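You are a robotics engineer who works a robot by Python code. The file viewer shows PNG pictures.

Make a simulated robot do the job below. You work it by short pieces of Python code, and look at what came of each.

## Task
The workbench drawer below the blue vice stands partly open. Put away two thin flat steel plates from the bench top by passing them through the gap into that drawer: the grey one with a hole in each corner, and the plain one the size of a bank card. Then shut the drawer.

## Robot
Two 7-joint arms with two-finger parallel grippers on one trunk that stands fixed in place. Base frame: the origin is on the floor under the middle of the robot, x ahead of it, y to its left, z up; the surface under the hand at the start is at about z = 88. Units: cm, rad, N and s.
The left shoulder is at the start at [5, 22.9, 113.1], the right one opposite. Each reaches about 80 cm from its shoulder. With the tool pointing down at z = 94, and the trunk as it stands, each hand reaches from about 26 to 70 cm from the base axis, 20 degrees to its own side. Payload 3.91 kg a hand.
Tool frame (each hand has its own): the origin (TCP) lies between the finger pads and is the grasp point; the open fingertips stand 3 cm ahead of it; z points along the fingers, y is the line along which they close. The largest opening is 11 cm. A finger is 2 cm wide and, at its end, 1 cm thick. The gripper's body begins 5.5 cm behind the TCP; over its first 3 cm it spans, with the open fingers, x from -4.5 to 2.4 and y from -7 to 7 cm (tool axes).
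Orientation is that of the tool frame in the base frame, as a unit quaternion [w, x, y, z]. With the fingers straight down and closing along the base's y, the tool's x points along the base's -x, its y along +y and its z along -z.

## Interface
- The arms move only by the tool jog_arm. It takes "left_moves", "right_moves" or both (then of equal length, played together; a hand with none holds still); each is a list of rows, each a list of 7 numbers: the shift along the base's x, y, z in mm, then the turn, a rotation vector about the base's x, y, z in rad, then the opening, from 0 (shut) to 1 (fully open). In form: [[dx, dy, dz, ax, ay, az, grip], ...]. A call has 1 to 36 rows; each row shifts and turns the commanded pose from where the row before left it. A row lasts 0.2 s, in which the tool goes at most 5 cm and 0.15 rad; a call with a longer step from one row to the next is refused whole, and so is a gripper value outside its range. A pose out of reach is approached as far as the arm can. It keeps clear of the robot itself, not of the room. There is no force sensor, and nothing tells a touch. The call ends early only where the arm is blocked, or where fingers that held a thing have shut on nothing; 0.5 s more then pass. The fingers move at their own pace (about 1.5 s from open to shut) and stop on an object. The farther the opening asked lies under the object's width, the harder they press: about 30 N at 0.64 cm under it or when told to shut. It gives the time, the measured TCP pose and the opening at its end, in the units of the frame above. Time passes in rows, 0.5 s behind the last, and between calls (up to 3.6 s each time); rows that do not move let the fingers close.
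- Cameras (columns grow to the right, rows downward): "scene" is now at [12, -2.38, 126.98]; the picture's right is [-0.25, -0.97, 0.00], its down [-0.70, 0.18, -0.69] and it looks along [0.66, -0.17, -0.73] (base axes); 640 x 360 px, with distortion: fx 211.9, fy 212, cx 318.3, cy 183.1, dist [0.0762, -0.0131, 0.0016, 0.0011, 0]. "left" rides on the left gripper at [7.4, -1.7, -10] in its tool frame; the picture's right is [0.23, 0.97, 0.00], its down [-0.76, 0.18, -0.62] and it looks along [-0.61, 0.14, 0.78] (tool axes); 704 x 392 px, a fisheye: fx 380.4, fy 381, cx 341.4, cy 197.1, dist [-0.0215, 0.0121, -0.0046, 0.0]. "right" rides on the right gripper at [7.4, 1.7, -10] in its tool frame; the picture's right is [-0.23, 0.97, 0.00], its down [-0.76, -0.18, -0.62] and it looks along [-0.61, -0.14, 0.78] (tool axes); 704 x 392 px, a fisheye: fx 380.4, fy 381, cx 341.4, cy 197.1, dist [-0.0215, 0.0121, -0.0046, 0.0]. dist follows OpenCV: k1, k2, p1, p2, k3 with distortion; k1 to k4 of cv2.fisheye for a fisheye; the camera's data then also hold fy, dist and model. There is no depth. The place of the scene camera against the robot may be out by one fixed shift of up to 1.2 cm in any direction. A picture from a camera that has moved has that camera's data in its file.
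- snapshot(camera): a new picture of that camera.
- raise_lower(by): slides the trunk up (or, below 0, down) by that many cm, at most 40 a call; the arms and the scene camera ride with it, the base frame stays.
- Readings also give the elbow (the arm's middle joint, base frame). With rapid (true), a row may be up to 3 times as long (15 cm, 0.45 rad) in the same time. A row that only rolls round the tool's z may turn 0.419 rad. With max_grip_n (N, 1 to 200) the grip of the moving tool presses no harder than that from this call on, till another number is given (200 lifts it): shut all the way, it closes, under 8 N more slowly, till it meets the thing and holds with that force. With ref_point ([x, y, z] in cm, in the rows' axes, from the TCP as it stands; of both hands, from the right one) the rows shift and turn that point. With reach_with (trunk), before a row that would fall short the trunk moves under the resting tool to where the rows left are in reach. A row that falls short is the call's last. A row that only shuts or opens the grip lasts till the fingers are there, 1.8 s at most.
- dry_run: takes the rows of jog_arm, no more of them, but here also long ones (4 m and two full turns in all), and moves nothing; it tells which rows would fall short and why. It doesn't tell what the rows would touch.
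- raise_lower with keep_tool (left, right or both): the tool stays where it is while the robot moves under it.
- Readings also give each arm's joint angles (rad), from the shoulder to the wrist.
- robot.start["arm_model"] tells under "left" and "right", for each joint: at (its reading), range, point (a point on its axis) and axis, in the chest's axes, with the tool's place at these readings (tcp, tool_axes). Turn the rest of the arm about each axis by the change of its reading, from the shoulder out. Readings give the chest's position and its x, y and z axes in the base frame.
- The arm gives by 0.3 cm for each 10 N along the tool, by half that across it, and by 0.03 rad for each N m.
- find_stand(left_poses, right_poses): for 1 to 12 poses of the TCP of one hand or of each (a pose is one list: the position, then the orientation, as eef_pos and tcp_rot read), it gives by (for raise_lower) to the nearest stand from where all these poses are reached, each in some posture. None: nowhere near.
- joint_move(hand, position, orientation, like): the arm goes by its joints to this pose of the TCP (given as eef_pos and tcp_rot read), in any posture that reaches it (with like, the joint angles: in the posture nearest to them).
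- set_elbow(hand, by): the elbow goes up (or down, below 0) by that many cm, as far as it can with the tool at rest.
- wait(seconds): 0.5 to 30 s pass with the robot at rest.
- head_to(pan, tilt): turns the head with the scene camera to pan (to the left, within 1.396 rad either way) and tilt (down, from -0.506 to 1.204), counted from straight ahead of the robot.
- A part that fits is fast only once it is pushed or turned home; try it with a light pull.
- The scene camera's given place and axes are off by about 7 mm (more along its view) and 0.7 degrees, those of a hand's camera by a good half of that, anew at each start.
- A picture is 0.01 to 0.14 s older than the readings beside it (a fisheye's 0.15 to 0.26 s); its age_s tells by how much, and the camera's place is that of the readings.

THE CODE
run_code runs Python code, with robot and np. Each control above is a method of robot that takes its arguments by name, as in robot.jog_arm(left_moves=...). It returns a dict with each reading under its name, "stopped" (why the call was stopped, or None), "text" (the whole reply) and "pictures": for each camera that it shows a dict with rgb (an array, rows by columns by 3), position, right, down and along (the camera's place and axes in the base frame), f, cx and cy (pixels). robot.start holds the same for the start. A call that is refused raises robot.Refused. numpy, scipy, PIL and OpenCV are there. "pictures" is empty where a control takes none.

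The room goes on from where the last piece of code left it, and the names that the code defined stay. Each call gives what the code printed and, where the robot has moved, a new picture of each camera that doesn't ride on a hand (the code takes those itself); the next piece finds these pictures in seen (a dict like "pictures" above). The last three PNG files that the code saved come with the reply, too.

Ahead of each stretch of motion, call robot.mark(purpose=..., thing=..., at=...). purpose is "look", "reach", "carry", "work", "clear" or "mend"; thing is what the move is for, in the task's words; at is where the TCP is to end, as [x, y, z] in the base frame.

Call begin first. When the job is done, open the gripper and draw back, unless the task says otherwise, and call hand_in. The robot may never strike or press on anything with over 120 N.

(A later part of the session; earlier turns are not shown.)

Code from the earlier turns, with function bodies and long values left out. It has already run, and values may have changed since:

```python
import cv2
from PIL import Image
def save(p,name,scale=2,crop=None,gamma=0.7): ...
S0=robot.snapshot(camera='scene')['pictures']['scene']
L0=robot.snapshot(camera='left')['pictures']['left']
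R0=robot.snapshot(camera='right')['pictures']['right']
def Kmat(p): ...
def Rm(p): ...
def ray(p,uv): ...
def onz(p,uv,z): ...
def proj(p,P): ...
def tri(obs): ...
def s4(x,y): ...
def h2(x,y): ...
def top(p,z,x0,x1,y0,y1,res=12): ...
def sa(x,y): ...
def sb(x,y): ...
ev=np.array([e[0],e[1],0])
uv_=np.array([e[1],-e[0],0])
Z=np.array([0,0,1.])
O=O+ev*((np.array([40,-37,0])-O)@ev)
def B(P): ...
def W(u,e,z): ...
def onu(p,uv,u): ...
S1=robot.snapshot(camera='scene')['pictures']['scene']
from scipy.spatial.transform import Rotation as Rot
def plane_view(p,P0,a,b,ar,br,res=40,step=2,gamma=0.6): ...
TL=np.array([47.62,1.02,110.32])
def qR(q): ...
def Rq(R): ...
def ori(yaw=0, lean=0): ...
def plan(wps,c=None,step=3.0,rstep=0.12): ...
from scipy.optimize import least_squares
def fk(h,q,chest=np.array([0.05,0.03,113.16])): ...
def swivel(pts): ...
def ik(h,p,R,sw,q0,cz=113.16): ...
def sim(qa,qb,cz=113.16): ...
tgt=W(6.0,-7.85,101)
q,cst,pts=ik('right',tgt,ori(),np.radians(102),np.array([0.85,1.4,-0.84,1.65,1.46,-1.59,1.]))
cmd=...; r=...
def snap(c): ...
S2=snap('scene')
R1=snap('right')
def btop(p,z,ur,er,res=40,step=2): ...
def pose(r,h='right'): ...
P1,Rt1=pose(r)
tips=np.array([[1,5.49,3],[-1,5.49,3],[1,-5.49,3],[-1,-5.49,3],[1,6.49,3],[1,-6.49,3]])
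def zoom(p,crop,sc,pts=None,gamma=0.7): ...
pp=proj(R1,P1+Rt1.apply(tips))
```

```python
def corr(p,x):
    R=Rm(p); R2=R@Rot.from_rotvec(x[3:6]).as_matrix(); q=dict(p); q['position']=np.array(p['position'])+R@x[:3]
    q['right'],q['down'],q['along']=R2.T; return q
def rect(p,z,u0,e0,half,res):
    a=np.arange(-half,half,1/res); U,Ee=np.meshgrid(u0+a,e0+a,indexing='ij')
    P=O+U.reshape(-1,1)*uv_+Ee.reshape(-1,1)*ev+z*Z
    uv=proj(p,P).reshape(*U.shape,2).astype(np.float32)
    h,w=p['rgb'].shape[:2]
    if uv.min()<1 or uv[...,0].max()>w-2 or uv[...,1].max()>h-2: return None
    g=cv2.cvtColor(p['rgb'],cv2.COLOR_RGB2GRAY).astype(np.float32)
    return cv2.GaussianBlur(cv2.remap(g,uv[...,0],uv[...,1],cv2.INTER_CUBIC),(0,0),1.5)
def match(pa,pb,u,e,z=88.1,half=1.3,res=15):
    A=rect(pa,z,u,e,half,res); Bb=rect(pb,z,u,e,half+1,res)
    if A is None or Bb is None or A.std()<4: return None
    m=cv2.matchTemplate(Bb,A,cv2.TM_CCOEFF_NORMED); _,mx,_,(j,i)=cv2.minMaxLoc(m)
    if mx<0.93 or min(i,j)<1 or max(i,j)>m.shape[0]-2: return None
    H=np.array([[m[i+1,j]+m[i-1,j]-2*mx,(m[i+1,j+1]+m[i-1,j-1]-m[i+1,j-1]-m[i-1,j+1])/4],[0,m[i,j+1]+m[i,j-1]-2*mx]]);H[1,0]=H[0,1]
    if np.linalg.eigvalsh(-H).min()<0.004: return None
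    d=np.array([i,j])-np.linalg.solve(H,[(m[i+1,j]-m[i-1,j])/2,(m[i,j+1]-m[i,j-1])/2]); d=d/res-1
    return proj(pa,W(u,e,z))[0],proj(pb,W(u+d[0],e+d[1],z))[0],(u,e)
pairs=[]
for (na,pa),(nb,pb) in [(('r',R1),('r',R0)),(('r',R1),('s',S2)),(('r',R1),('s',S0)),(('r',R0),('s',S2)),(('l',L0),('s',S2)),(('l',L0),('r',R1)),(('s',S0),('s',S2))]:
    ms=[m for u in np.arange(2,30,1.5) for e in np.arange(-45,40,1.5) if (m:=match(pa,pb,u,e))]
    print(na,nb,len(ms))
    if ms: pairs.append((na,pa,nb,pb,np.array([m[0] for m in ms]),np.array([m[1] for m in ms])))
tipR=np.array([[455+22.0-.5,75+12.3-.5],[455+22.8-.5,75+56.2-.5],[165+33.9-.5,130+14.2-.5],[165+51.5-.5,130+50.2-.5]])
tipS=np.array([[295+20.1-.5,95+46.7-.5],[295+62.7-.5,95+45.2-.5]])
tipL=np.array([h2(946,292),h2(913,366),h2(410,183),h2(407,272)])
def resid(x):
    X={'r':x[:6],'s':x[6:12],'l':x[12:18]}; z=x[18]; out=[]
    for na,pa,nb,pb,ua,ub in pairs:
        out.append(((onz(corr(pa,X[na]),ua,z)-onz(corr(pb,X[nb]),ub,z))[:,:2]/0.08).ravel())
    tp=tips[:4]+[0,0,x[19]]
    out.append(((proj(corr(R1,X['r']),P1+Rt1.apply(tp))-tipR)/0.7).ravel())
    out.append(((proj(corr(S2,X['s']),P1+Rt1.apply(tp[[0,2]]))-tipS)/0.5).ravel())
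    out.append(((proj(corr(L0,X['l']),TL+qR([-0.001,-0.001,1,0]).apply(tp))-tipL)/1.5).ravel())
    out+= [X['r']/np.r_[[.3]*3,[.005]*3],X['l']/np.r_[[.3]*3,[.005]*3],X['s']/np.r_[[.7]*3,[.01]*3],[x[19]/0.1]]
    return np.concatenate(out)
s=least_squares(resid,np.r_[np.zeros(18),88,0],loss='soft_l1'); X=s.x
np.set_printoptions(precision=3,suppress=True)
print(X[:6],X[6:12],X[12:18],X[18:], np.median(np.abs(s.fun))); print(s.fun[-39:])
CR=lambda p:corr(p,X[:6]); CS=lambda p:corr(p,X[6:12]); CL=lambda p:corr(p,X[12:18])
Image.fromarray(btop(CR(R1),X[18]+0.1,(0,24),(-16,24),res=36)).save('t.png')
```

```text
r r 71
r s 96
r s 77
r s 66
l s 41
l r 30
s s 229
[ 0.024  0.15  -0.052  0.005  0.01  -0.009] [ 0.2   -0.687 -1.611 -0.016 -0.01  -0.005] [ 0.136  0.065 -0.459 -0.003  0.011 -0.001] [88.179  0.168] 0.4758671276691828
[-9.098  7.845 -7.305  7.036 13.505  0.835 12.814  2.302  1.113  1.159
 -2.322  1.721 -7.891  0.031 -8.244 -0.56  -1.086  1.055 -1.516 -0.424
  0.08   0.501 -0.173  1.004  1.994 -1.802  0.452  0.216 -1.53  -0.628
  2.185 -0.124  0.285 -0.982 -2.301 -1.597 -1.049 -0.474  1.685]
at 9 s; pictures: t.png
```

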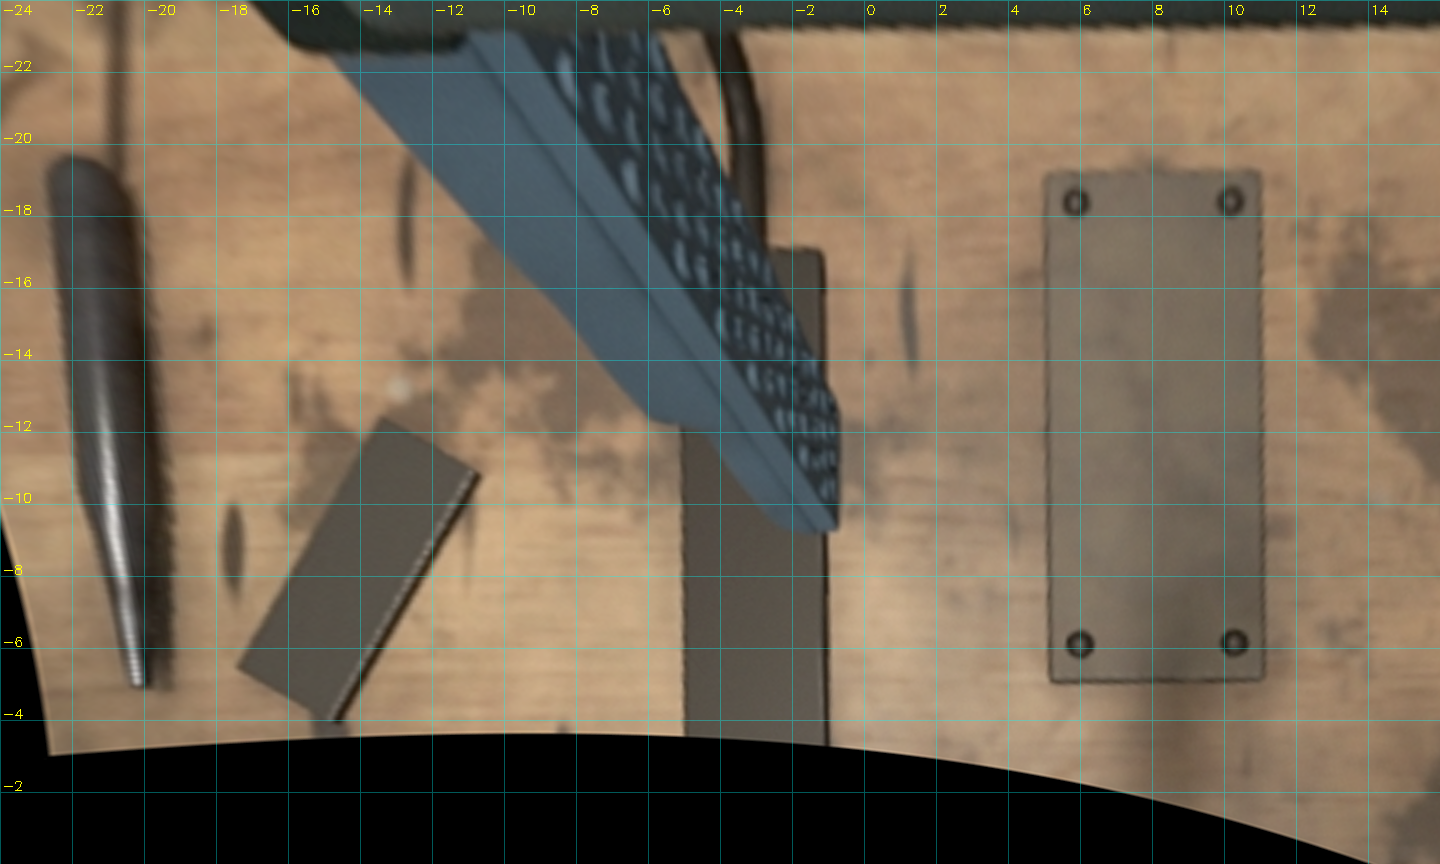

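```python
def resid(x):
    X={'r':x[:6],'s':x[6:12],'l':x[12:18]}; z=x[18]; out=[]
    for na,pa,nb,pb,ua,ub in pairs:
        out.append(((onz(corr(pa,X[na]),ua,z)-onz(corr(pb,X[nb]),ub,z))[:,:2]/(0.15 if na!='s' else 0.5)).ravel())
    tp=tips[:4]*[1,1+x[20]/5.49,1]+[0,0,x[19]]
    out.append(((proj(corr(R1,X['r']),P1+Rt1.apply(tp))-tipR)/0.7).ravel())
    out.append(((proj(corr(S2,X['s']),P1+Rt1.apply(tp[[0,2]]))-tipS)/0.5).ravel())
    out.append(((proj(corr(L0,X['l']),TL+qR([-0.001,-0.001,1,0]).apply(tp))-tipL)/1.5).ravel())
    out+= [X['r']/np.r_[[.3]*3,[.005]*3],X['l']/np.r_[[.3]*3,[.005]*3],X['s']/np.r_[[.7]*3,[.01]*3],[x[19]/0.5,x[20]/0.5]]
    return np.concatenate(out)
s=least_squares(resid,np.r_[np.zeros(18),88,0,0],loss='soft_l1'); X=s.x
print(X[:6],X[6:12],X[12:18],X[18:], np.median(np.abs(s.fun))); print(s.fun[-40:])
print(np.sqrt(np.diag(np.linalg.inv(s.jac.T@s.jac))))
print('plate',B(onz(CR(R1),[h2(574,123),h2(761,81),h2(821,424),h2(676,450)],X[18]+.1)))
print('card',B(onz(CR(R1),[h2(1285,11),h2(1327,50),h2(1239,217),h2(1196,187)],X[18]+.2)))
```

```text
[ 0.091  0.107  0.012  0.004  0.009 -0.009] [ 0.236 -0.74  -1.524 -0.017 -0.011 -0.004] [-0.183 -0.127 -0.447 -0.007  0.014 -0.   ] [88.139  0.459  0.389] 0.175497726084771
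[ 0.111  2.106  1.501  0.735  3.105 -0.383  2.473  0.117 -1.917  3.
  0.285  3.358 -0.223  1.084 -0.747 -0.206 -1.931 -0.104 -2.352 -1.865
  0.304  0.357  0.041  0.843  1.745 -1.702 -0.609 -0.422 -1.489 -1.419
  2.846 -0.073  0.338 -1.057 -2.177 -1.683 -1.085 -0.448  0.919  0.779]
[0.03  0.152 0.19  0.001 0.001 0.001 0.088 0.177 0.174 0.001 0.001 0.
 0.094 0.155 0.231 0.002 0.003 0.002 0.238 0.241 0.042]
plate [[  5.16  -11.036  88.239]
 [  5.092  -5.097  88.239]
 [ 19.156  -4.979  88.239]
 [ 19.242 -10.977  88.239]]
card [[ 3.987 14.756 88.339]
 [ 5.463 17.298 88.339]
 [12.427 13.33  88.339]
 [10.888 10.841 88.339]]
at 9 s; pictures: none, as the robot has not moved
```

```python
np.set_printoptions(precision=2,suppress=True)
zb=88.1
print('edge',B(onz(CS(S0),[sa(80,55),sa(1095,425),sa(500,205),sb(580,160),sb(1195,400),s4(600,512)],zb)))
print(B(onz(CL(L0),[h2(85,3),h2(230,185),h2(400,366),h2(510,478)],zb)))
print(B(onz(CR(R0),[h2(525,3),h2(750,135),h2(950,270)],zb)))
for n,o in [('front inner top R',[(CS(S0),sa(443,717)),(CR(R0),h2(1095,129))]),('front outer top R',[(CS(S0),sa(432,778)),(CR(R0),h2(1115,107))]),('front outer bottom R',[(CS(S0),sa(262,975)),(CR(R0),h2(1034,56))]),
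  ('cuff',[(CS(S0),sb(1050,632)),(CL(L0),h2(521,341))]),('spot floor',[(CS(S0),s4(716,667)),(CL(L0),h2(279,89))]),('knot',[(CS(S0),s4(548,668)),(CL(L0),h2(461,74))]),
  ('handle r',[(CS(S0),s4(524,725)),(CL(L0),h2(526,63))]),('handle l',[(CS(S0),s4(421,665)),(CL(L0),h2(615,190))])]:
    Xp,res=tri(o); print(n,B(Xp),res)
print('floor corner',B(onz(CR(R0),[h2(1082,122)],72)),B(onz(CR(R0),[h2(1082,122)],73)))
print('under edge',B(onu(CS(S0),[sa(0,168),sa(420,335),sa(1095,590),sb(680,315),sb(1100,470)],0)))
Image.fromarray(btop(CS(S2),82.7,(-20,10),(-12,45),res=25)).save('t.png')
Image.fromarray(zoom(R0,(440,15,600,145),8)).save('r.png')
```

```text
edge [[ -0.11   6.86  88.1 ]
 [ -0.15 -15.16  88.1 ]
 [  0.    -3.3   88.1 ]
 [ -0.46  65.23  88.1 ]
 [ -0.63  38.3   88.1 ]
 [ -0.74  30.58  88.1 ]]
[[-0.25 10.78 88.1 ]
 [-0.23 24.16 88.1 ]
 [-0.57 38.08 88.1 ]
 [-0.54 48.17 88.1 ]]
[[  0.01 -34.29  88.1 ]
 [ -0.01 -23.1   88.1 ]
 [ -0.19 -10.96  88.1 ]]
front inner top R [[-10.86  -6.28  82.48]] [array([0.2, 0.6]), array([0.1, 1.2])]
front outer top R [[-12.64  -6.34  82.63]] [array([0.3, 0.6]), array([0.1, 1.1])]
front outer bottom R [[-12.57  -6.29  71.07]] [array([0.2, 0.6]), array([0.1, 1. ])]
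cuff [[ 1.47 48.04 72.09]] [array([ 0.3, -0.1]), array([ 0.7, -0. ])]
spot floor [[ 3.6  20.98 71.86]] [array([ 0.3, -0.3]), array([ 1. , -0.3])]
knot [[-12.15  27.84  82.91]] [array([ 0.6, -0.3]), array([ 1.9, -0.1])]
handle r [[-13.04  30.03  75.64]] [array([ 0.2, -0.1]), array([0.6, 0. ])]
handle l [[-13.59  39.44  77.8 ]] [array([ 0.4, -0.1]), array([1. , 0.1])]
floor corner [[-11.59  -0.6   72.  ]] [[-11.5   -1.25  73.  ]]
under edge [[  0.     7.76  82.96]
 [ -0.    -3.37  82.89]
 [ -0.   -17.67  83.18]
 [  0.    62.94  82.21]
 [  0.    43.2   82.94]]
at 9 s; pictures: t.png, r.png
```

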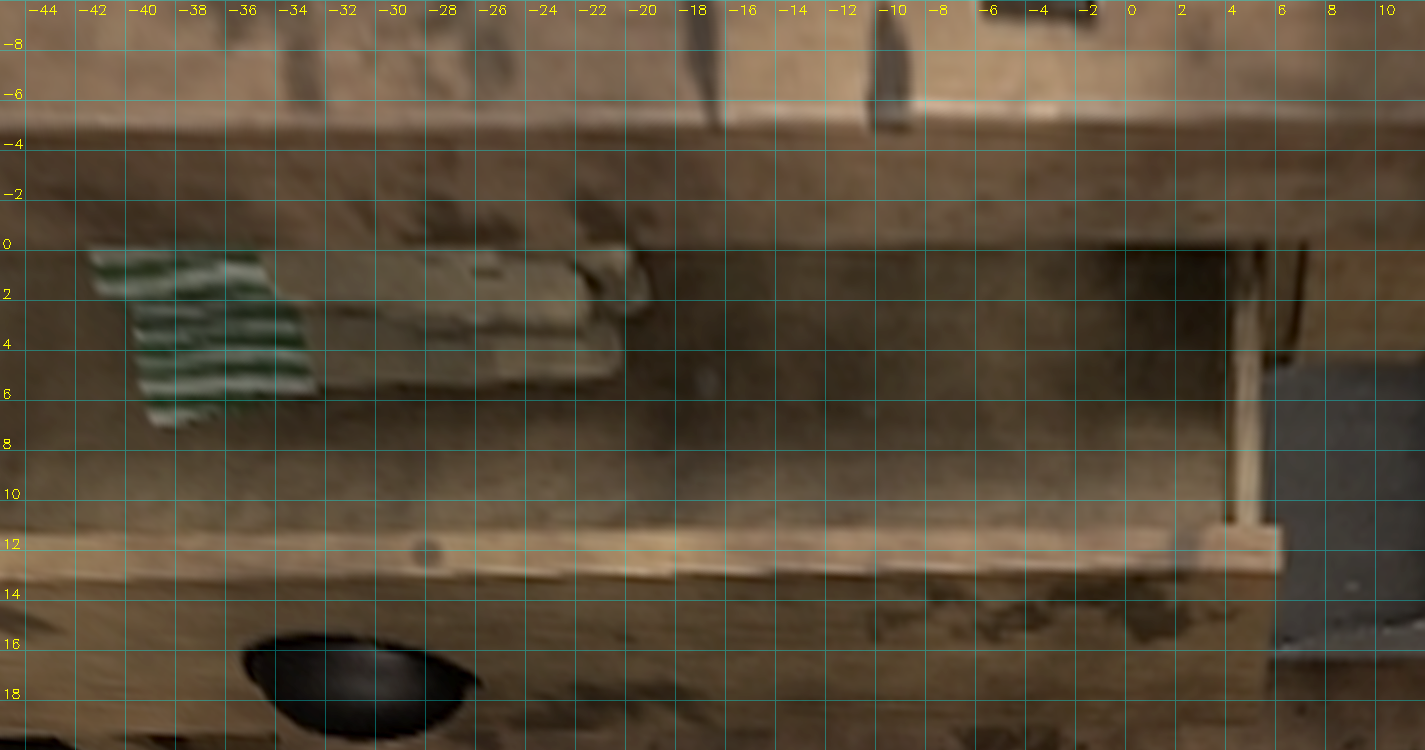

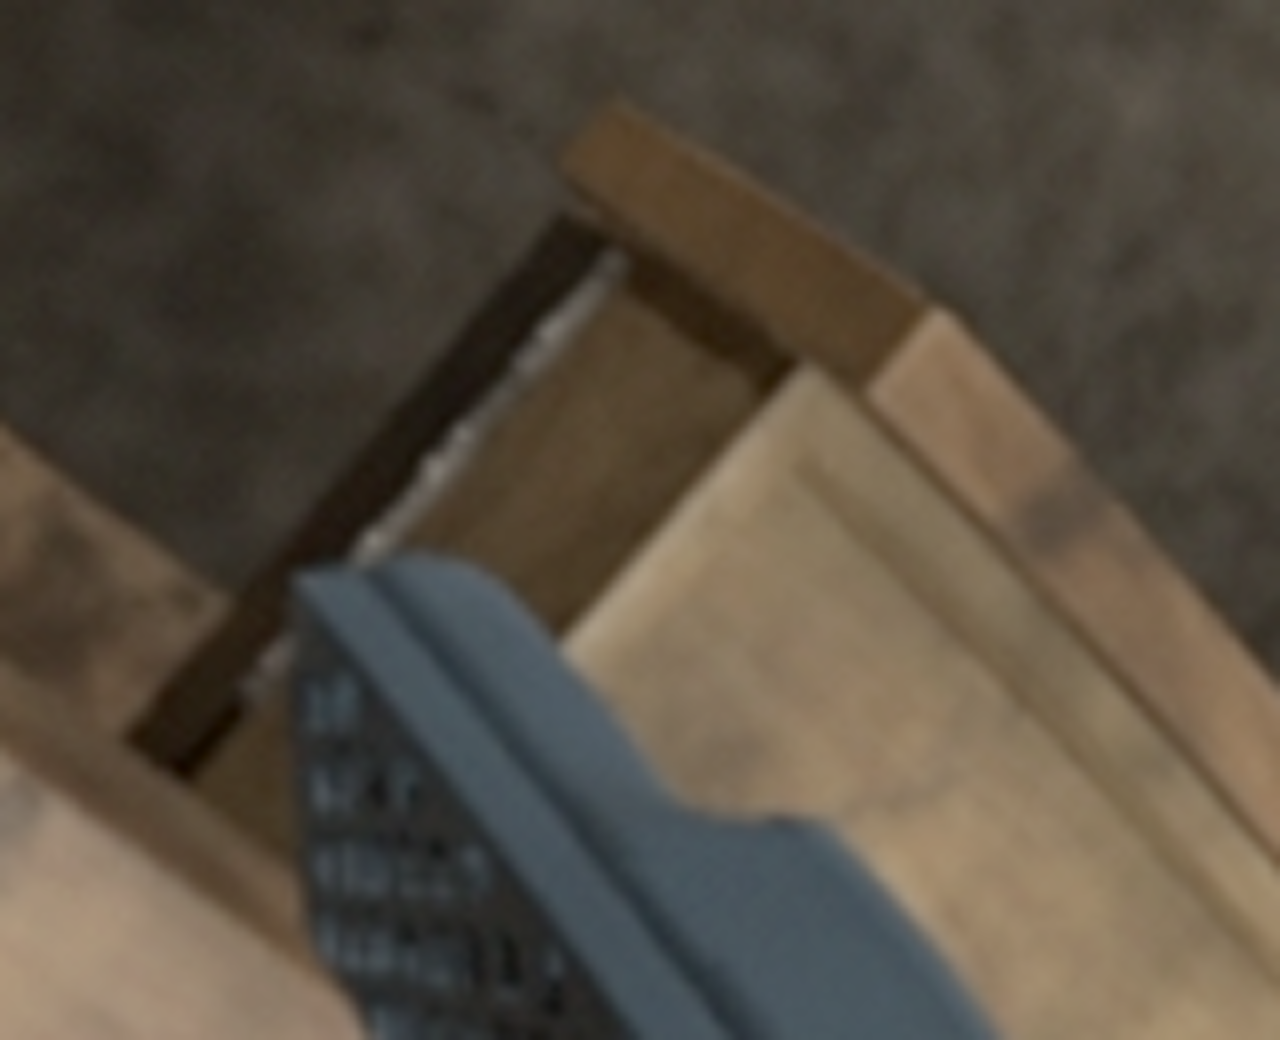

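```python
def rep(r):
    P,R=pose(r)
    print('stopped',r['stopped'],'t',r['time_s'],'B',B(P)[0],'cmd',B(cmd['p'])[0],'rot err',np.degrees((R*cmd['R'].inv()).as_rotvec())@np.array([uv_,ev,Z]).T,'w',r['right_gripper_width'],'q',r['right_joint angles'],'elbow',r['right_elbow'],'chest',r['chest position'][2])
def go(wps,step=3.0,rstep=0.12,**kw):
    global cmd,r
    rows,c=plan(wps,step=step,rstep=rstep)
    r=robot.jog_arm(right_moves=rows,**kw); cmd=c; rep(r); return r
robot.mark(purpose='reach',thing='grey steel plate with a hole in each corner',at=[float(v) for v in W(8.5,-8.04,91)])
go([(W(8.5,-8.04,93),ori(0.4),0.65,4),(W(8.5,-8.04,91.9),None,None,1),(W(8.5,-8.04,91.05),None,None,3)])
print(r['pictures'].keys())
R2=snap('right'); save(R2,'r.png',2)
```

```text
stopped None t 10.8 B [ 8.5  -8.07 91.06] cmd [ 8.5  -8.04 91.05] rot err [-0.11 -0.04  0.05] w 7.22 q [0.951, 1.424, -0.972, 1.665, 1.484, -1.564, 1.004] elbow [10.68, -53.44, 110.5] chest 113.18
dict_keys([])
at 11 s; pictures: scene, r.png
```

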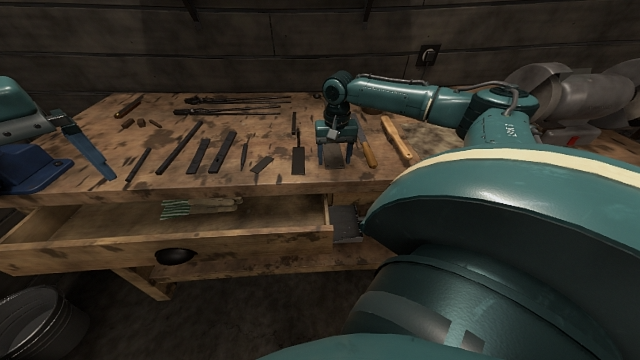

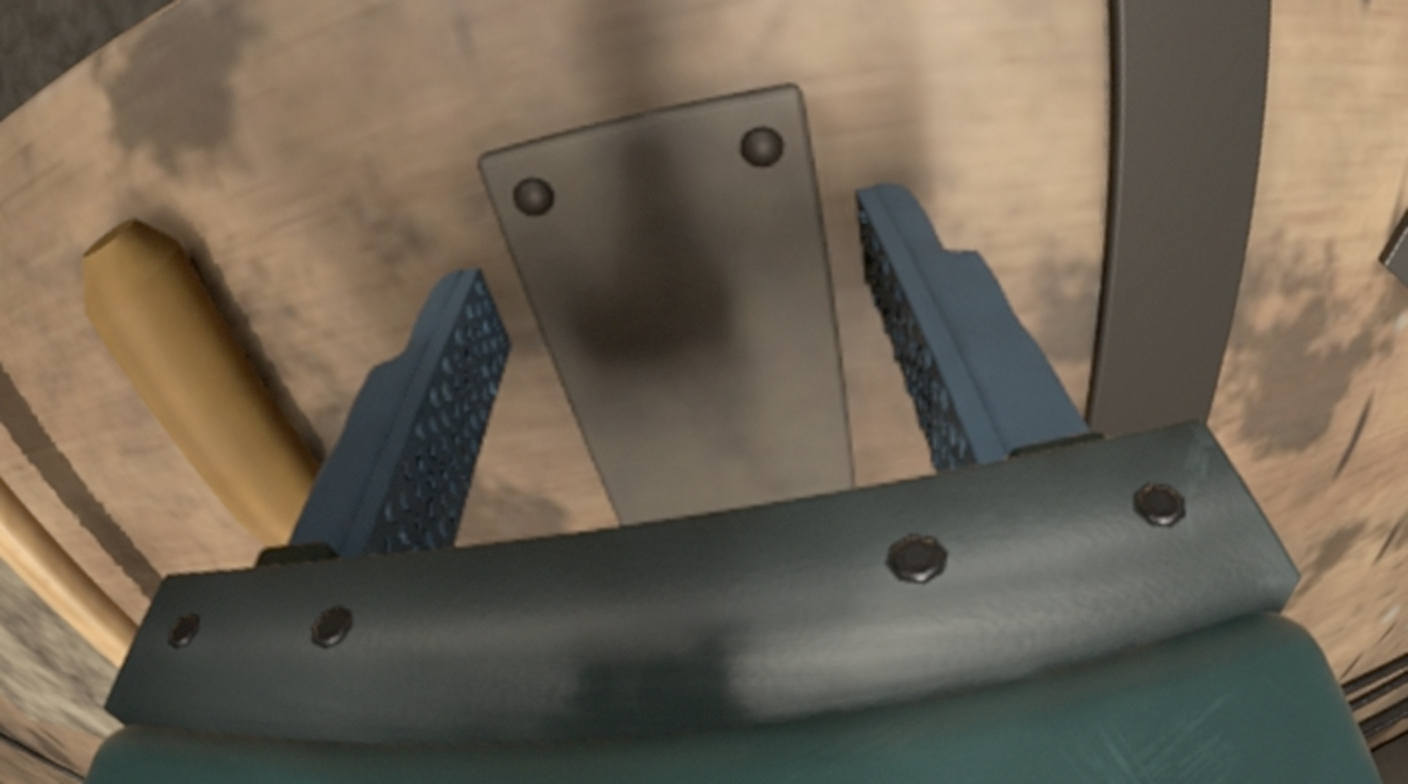

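```python
go([(W(8.5,-8.04,90.83),None,None,1)])
```

```text
stopped None t 11.2 B [ 8.49 -7.91 91.04] cmd [ 8.5  -8.04 90.83] rot err [-0.06 -0.15  0.05] w 7.17 q [0.949, 1.424, -0.974, 1.665, 1.482, -1.56, 1.004] elbow [10.68, -53.44, 110.5] chest 113.19
at 11 s; pictures: scene
```

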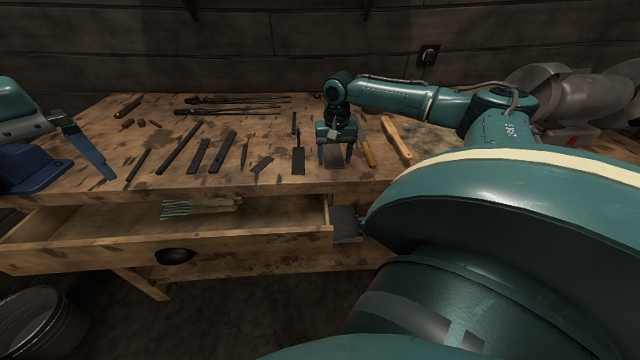

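```python
go([(None,None,0.0,1)],max_grip_n=12)
R3=snap('right'); save(R3,'r.png',2)
```

```text
stopped None t 12.4 B [ 8.47 -7.93 91.04] cmd [ 8.5  -8.04 90.83] rot err [-0.06 -0.15  0.05] w 5.97 q [0.948, 1.426, -0.974, 1.667, 1.484, -1.559, 1.002] elbow [10.58, -53.4, 110.27] chest 113.18
at 12 s; pictures: scene, r.png
```

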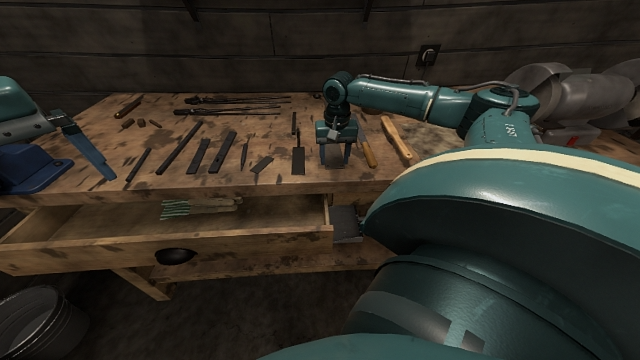

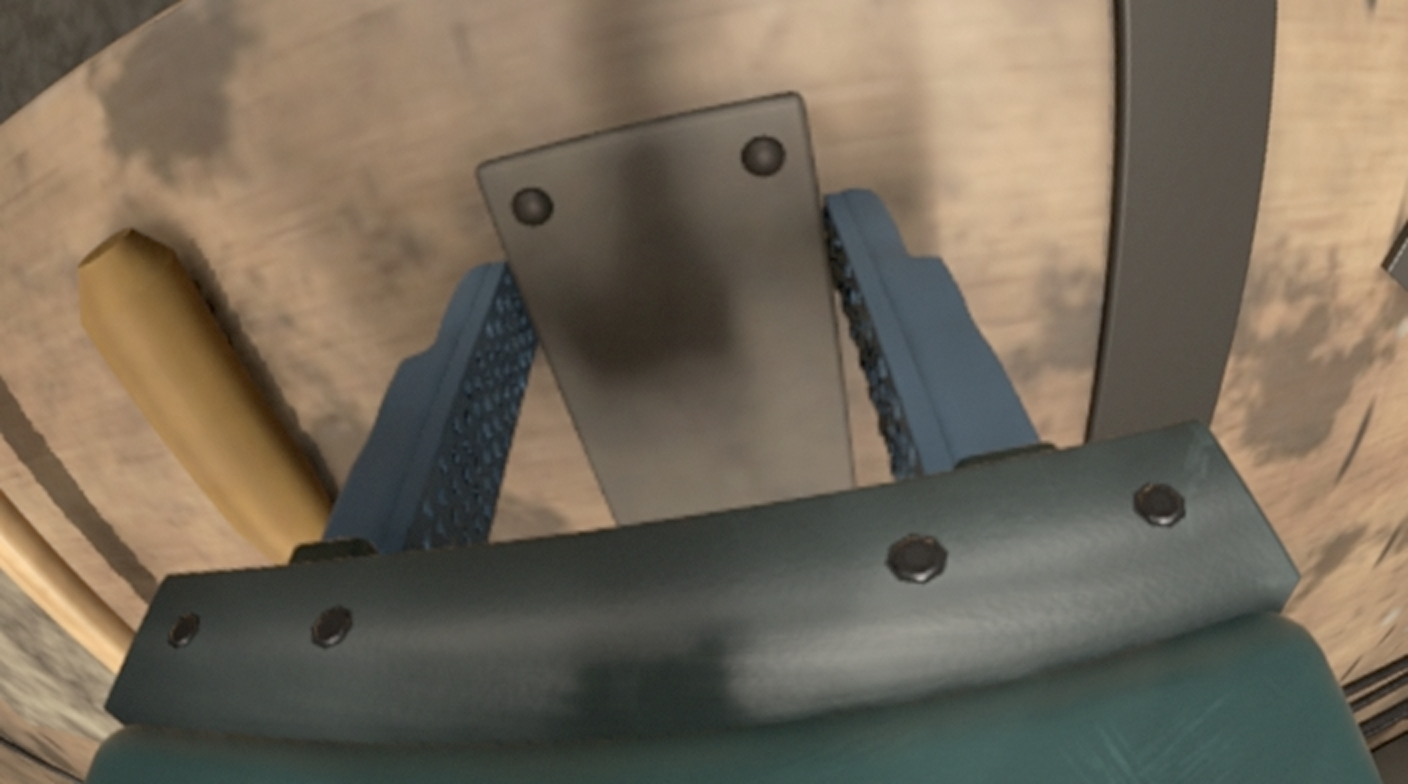

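```python
def tipw(u,e,z,lean=0,yaw=0.4,g=None,n=None):
    R=ori(yaw,lean); p=W(u,e,z)-R.apply([0,0,3.0])
    return (p,R,g) if n is None else (p,R,g,n)
boxes={'slab':(-0.2,60,83,88.05),'front':(-12.8,-10.9,71,82.8),'floor':(-11,40,70,72.1)}
def seg(a,b,n=30): return np.linspace(a,b,n)
def rectp(x0,x1,z0,z1): return np.vstack([seg([x0,0,z0],[x1,0,z0]),seg([x0,0,z1],[x1,0,z1]),seg([x0,0,z0],[x0,0,z1]),seg([x1,0,z0],[x1,0,z1])])
parts={'plate':seg([3.4,0,3],[-10.7,0,3],60),'finger':rectp(-1,1,-5,3),'bar':rectp(-2.4,2.4,-6.5,-4.5),'body':rectp(-4.5,2.4,-10,-5.5),'wrist':rectp(-3.5,3.5,-22,-10),'cam':rectp(6.3,10,-12.5,-9.2)}
def check(wps,parts=parts,c=None):
    c=dict(c or cmd)
    for w in wps:
        rows,c2=plan([w],c); out={}
        rv=(c2['R']*c['R'].inv()).as_rotvec()
        for s_ in np.linspace(0,1,15):
            p=c['p']+(c2['p']-c['p'])*s_; R=Rot.from_rotvec(rv*s_)*c['R']
            for n,pts in parts.items():
                b=B(p+R.apply(pts))
                for m,(u0,u1,z0,z1) in boxes.items():
                    d=np.hypot(np.maximum(0,np.maximum(u0-b[:,0],b[:,0]-u1)),np.maximum(0,np.maximum(z0-b[:,2],b[:,2]-z1))).min()
                    if d<2.2: out[n+'-'+m]=round(min(out.get(n+'-'+m,9),float(d)),2)
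        print(B(c2['p'])[0],len(rows),out); c=c2
lift=[tipw(8.5,-8.04,88.6,n=2),tipw(8.2,-7.7,90.2,n=2)]
carry=[tipw(6.8,-6.2,90.8,n=1),tipw(-1.5,2.5,90.8,n=5),tipw(-6,5,90.8,n=2),tipw(-10.5,5.5,90.7,5,n=2),tipw(-11.7,5.5,89.5,12,n=2)]
ins=[tipw(-11.5,5.5,86.5,20,n=2),tipw(-10.9,5.5,85,20,n=1),tipw(-8.4,5.5,83.9,16,n=2),tipw(-6.5,5.5,83,10,n=2),tipw(-6.3,5.5,81.2,2,n=2),tipw(-6.3,5.5,79,0,n=1),tipw(-6.3,5.5,73.5,0,n=3)]
check(lift+carry+ins)
print(robot.dry_run(right_moves=plan(lift+carry+ins)[0])['text'])
```

```text
[ 8.5  -8.04 91.6 ] 2 {'plate-slab': 0.0, 'finger-slab': 0.0}
[ 8.2 -7.7 93.2] 2 {'plate-slab': 0.55, 'finger-slab': 0.55}
[ 6.8 -6.2 93.8] 1 {'plate-slab': 2.15, 'finger-slab': 2.15}
[-1.5  2.5 93.8] 5 {}
[-6.   5.  93.8] 2 {}
[-10.24   5.5   93.69] 2 {'plate-slab': 1.72}
[-11.08   5.5   92.43] 2 {'plate-slab': 0.51}
[-10.47   5.5   89.32] 2 {'plate-slab': 1.03}
[-9.87  5.5  87.82] 1 {'plate-slab': 1.22, 'plate-front': 2.07, 'finger-front': 2.07}
[-7.57  5.5  86.78] 2 {'plate-slab': 1.4, 'plate-front': 1.75, 'finger-front': 1.9}
[-5.98  5.5  85.95] 2 {'plate-slab': 1.09, 'plate-front': 1.24, 'finger-front': 2.06}
[-6.2  5.5 84.2] 2 {'plate-slab': 1.09, 'plate-front': 1.1, 'body-slab': 1.98}
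[-6.3  5.5 82. ] 1 {'plate-slab': 2.01, 'plate-front': 1.2, 'body-slab': 1.51}
[-6.3  5.5 76.5] 3 {'plate-front': 1.2, 'body-slab': 1.6, 'plate-floor': 1.4, 'finger-floor': 1.4}
every row is in reach
at 12 s; pictures: scene
```

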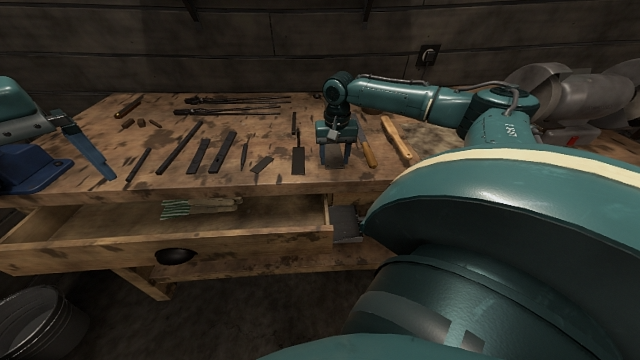

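```python
robot.mark(purpose='carry',thing='grey steel plate with a hole in each corner',at=[float(v) for v in W(-6.3,5.5,75.3)])
go(lift)
R4=snap('right'); save(R4,'r.png',2)
S3=snap('scene'); Image.fromarray(zoom(S3,(290,100,390,190),8)).save('s.png')
```

```text
stopped None t 13.7 B [ 8.15 -7.77 93.31] cmd [ 8.2 -7.7 93.2] rot err [0.   0.   0.16] w 5.97 q [0.983, 1.426, -0.942, 1.682, 1.497, -1.625, 1.014] elbow [10.73, -53.52, 110.89] chest 113.18
at 14 s; pictures: scene, r.png, s.png
```

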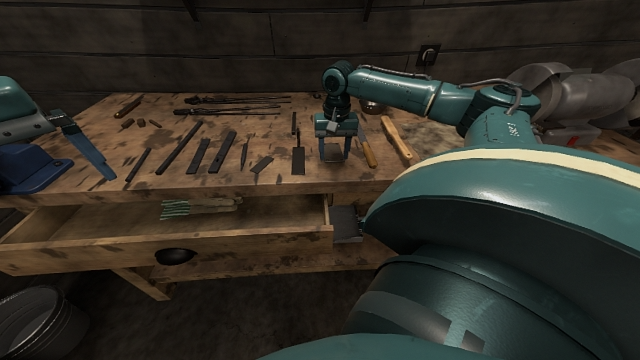

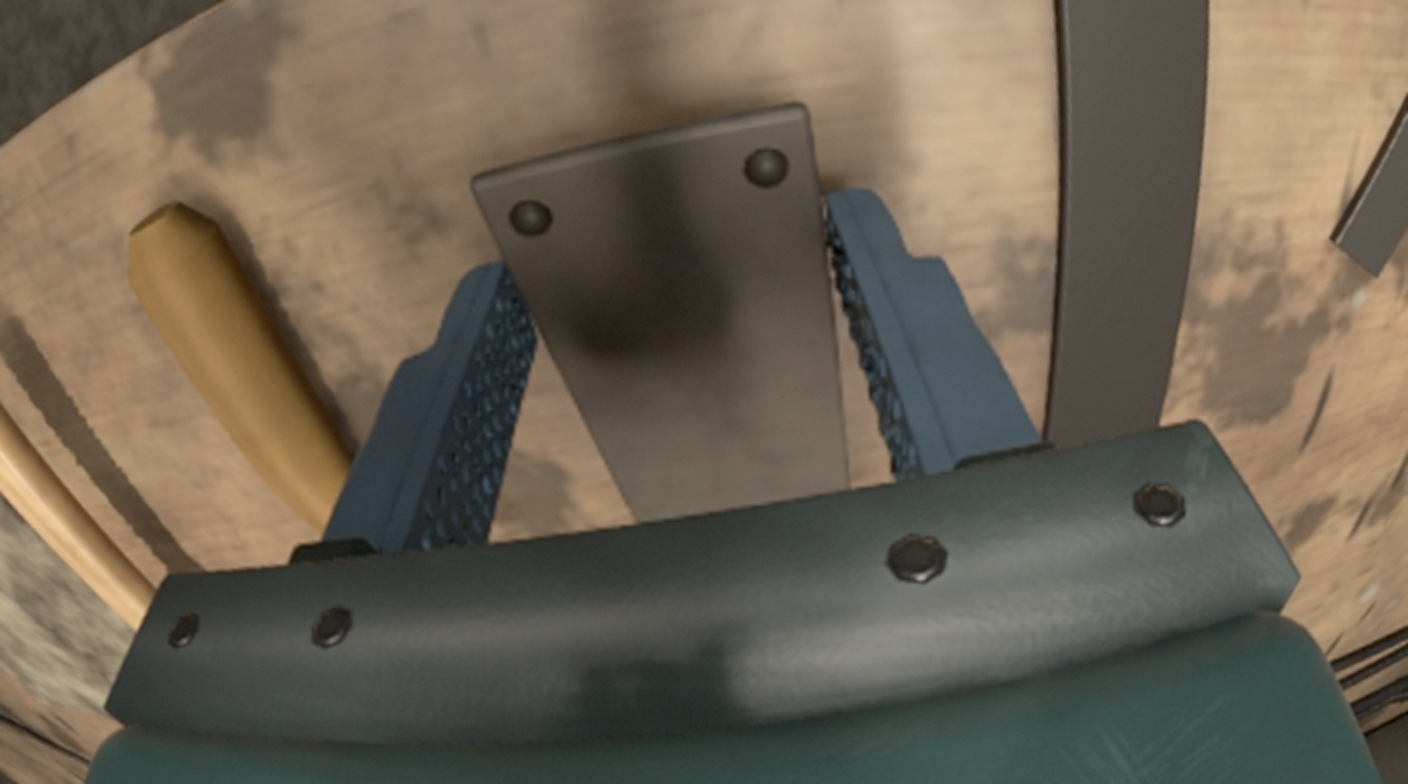

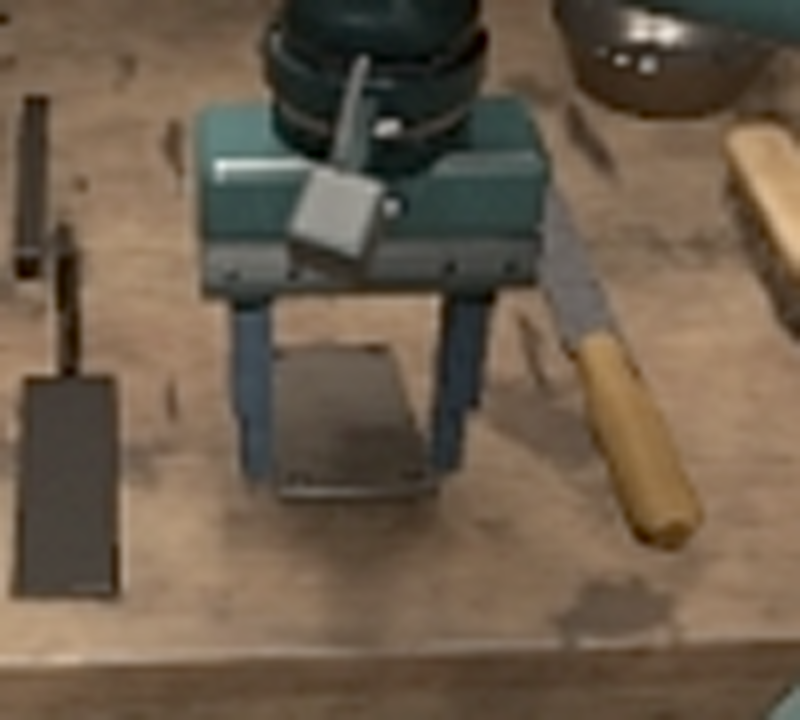

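```python
R5=snap('right'); S4=snap('scene')
P,Rt=pose(r)
def plate_pts(th,dx=0,dz=0,P=P,Rt=Rt):
    # hinge at tool (0,0,2.75); s along plate towards far end
    out=[]
    for s_,y in [(-3.4,-3),(-3.4,3),(10.7,3),(10.7,-3),(-2.45,-2.15),(-2.45,2.15)]:
        out.append([dx-s_*np.cos(th),y,2.75+dz+s_*np.sin(th)])
    return P+Rt.apply(out)
for th in (0,5,8,11,14):
    pp=plate_pts(np.radians(th)); print(th,B(pp)[2],((proj(CS(S4),pp[:4])-[290,100]+.5)*8).round().tolist(),((proj(CR(R5),pp[4:])+.5)*2).round().tolist())
Image.fromarray(np.hstack([zoom(R3,(200,30,470,280),2),zoom(R4,(200,30,470,280),2),zoom(R5,(200,30,470,280),2)])).save('r.png')
Image.fromarray(zoom(S4,(290,100,390,190),8)).save('s.png')
Image.fromarray(zoom(R5,(220,40,460,190),6)).save('t.png')
```

```text
0 [18.82 -4.67 90.56] [[439.0, 506.0], [274.0, 512.0], [251.0, 302.0], [392.0, 297.0]] [[532.0, 195.0], [767.0, 145.0]]
5 [18.78 -4.67 89.63] [[439.0, 499.0], [274.0, 505.0], [250.0, 322.0], [391.0, 317.0]] [[530.0, 200.0], [768.0, 150.0]]
8 [18.72 -4.67 89.07] [[440.0, 495.0], [274.0, 501.0], [251.0, 334.0], [390.0, 329.0]] [[529.0, 204.0], [769.0, 153.0]]
11 [18.63 -4.67 88.52] [[440.0, 490.0], [274.0, 496.0], [251.0, 346.0], [390.0, 341.0]] [[528.0, 208.0], [770.0, 156.0]]
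14 [18.51 -4.67 87.97] [[440.0, 486.0], [274.0, 492.0], [251.0, 359.0], [389.0, 354.0]] [[527.0, 212.0], [771.0, 160.0]]
at 14 s; pictures: r.png, s.png, t.png
```

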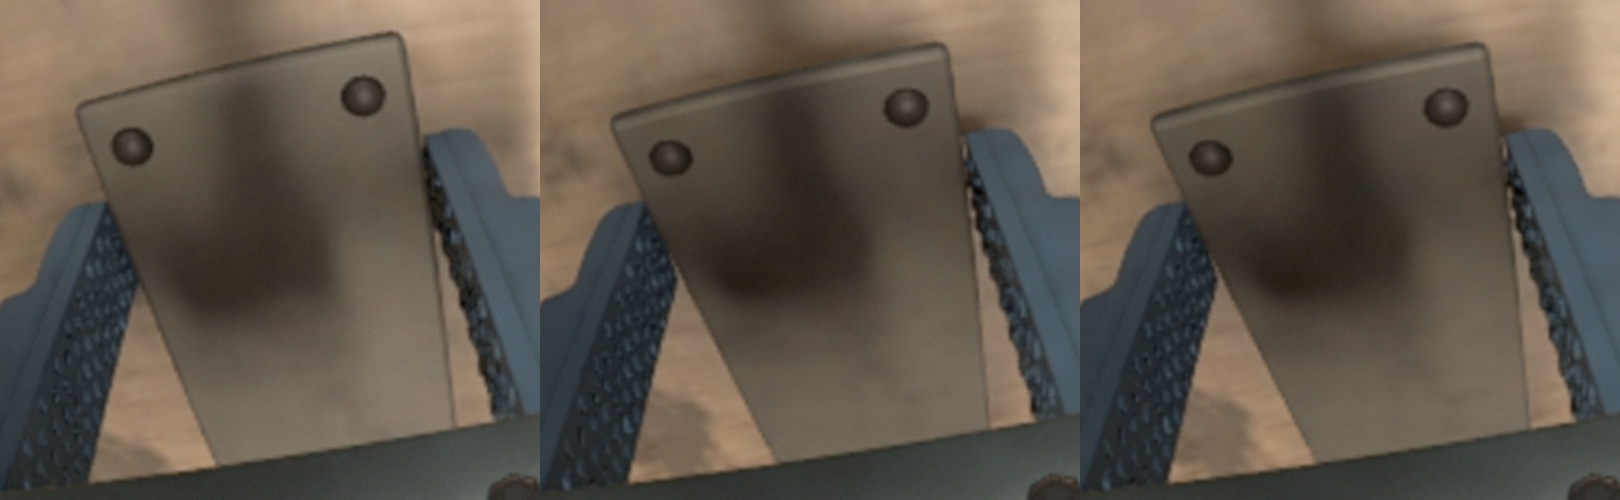

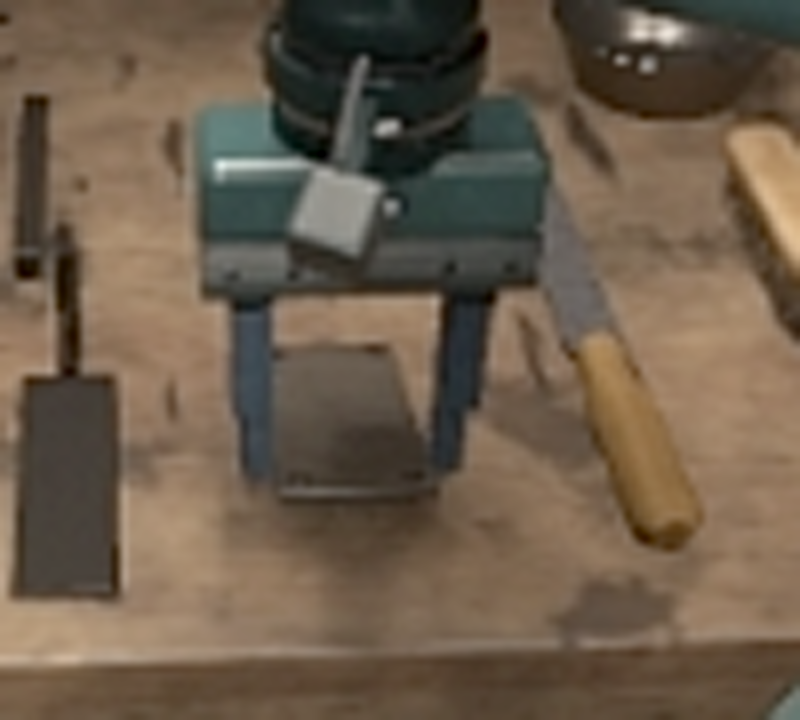

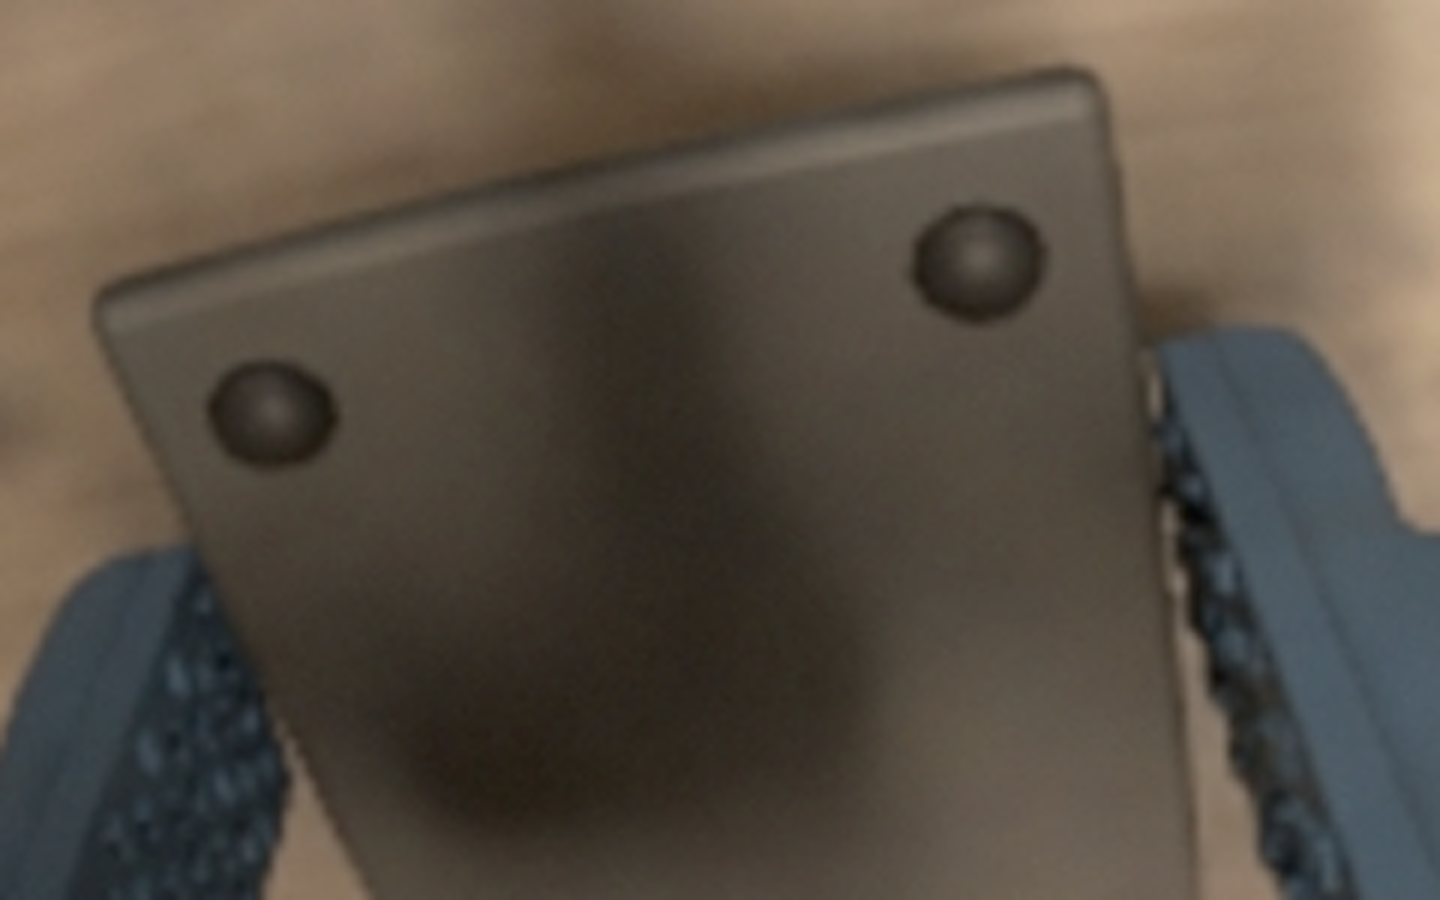

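```python
go([(None,None,0.0,2),tipw(7.8,-7.3,91.0,n=2),tipw(6.8,-6.4,92.2,n=2)],max_grip_n=30)
R6=snap('right'); S5=snap('scene')
P,Rt=pose(r)
for th in (11,14,17,20,23):
    pp=plate_pts(np.radians(th),P=P,Rt=Rt); print(th,B(pp)[2],((proj(CS(S5),pp[:4])-[290,100]+.5)*8).round().tolist())
Image.fromarray(np.hstack([zoom(R5,(200,30,470,280),3),zoom(R6,(200,30,470,280),3)])).save('r.png')
Image.fromarray(zoom(S5,(290,100,390,190),8)).save('s.png')
```

```text
stopped None t 15.4 B [ 6.83 -6.55 95.14] cmd [ 6.8 -6.4 95.2] rot err [ 0.04 -0.11  0.16] w 5.97 q [1.101, 1.421, -1.012, 1.733, 1.518, -1.674, 1.079] elbow [11.21, -53.57, 111.2] chest 113.15
11 [17.31 -3.45 90.37] [[414.0, 473.0], [242.0, 479.0], [223.0, 326.0], [367.0, 321.0]]
14 [17.19 -3.45 89.82] [[415.0, 468.0], [242.0, 474.0], [223.0, 339.0], [366.0, 334.0]]
17 [17.04 -3.45 89.28] [[415.0, 463.0], [242.0, 469.0], [224.0, 352.0], [366.0, 347.0]]
20 [16.86 -3.45 88.75] [[415.0, 458.0], [242.0, 464.0], [224.0, 365.0], [366.0, 360.0]]
23 [16.66 -3.45 88.23] [[415.0, 453.0], [242.0, 459.0], [224.0, 378.0], [366.0, 373.0]]
at 15 s; pictures: scene, r.png, s.png
```

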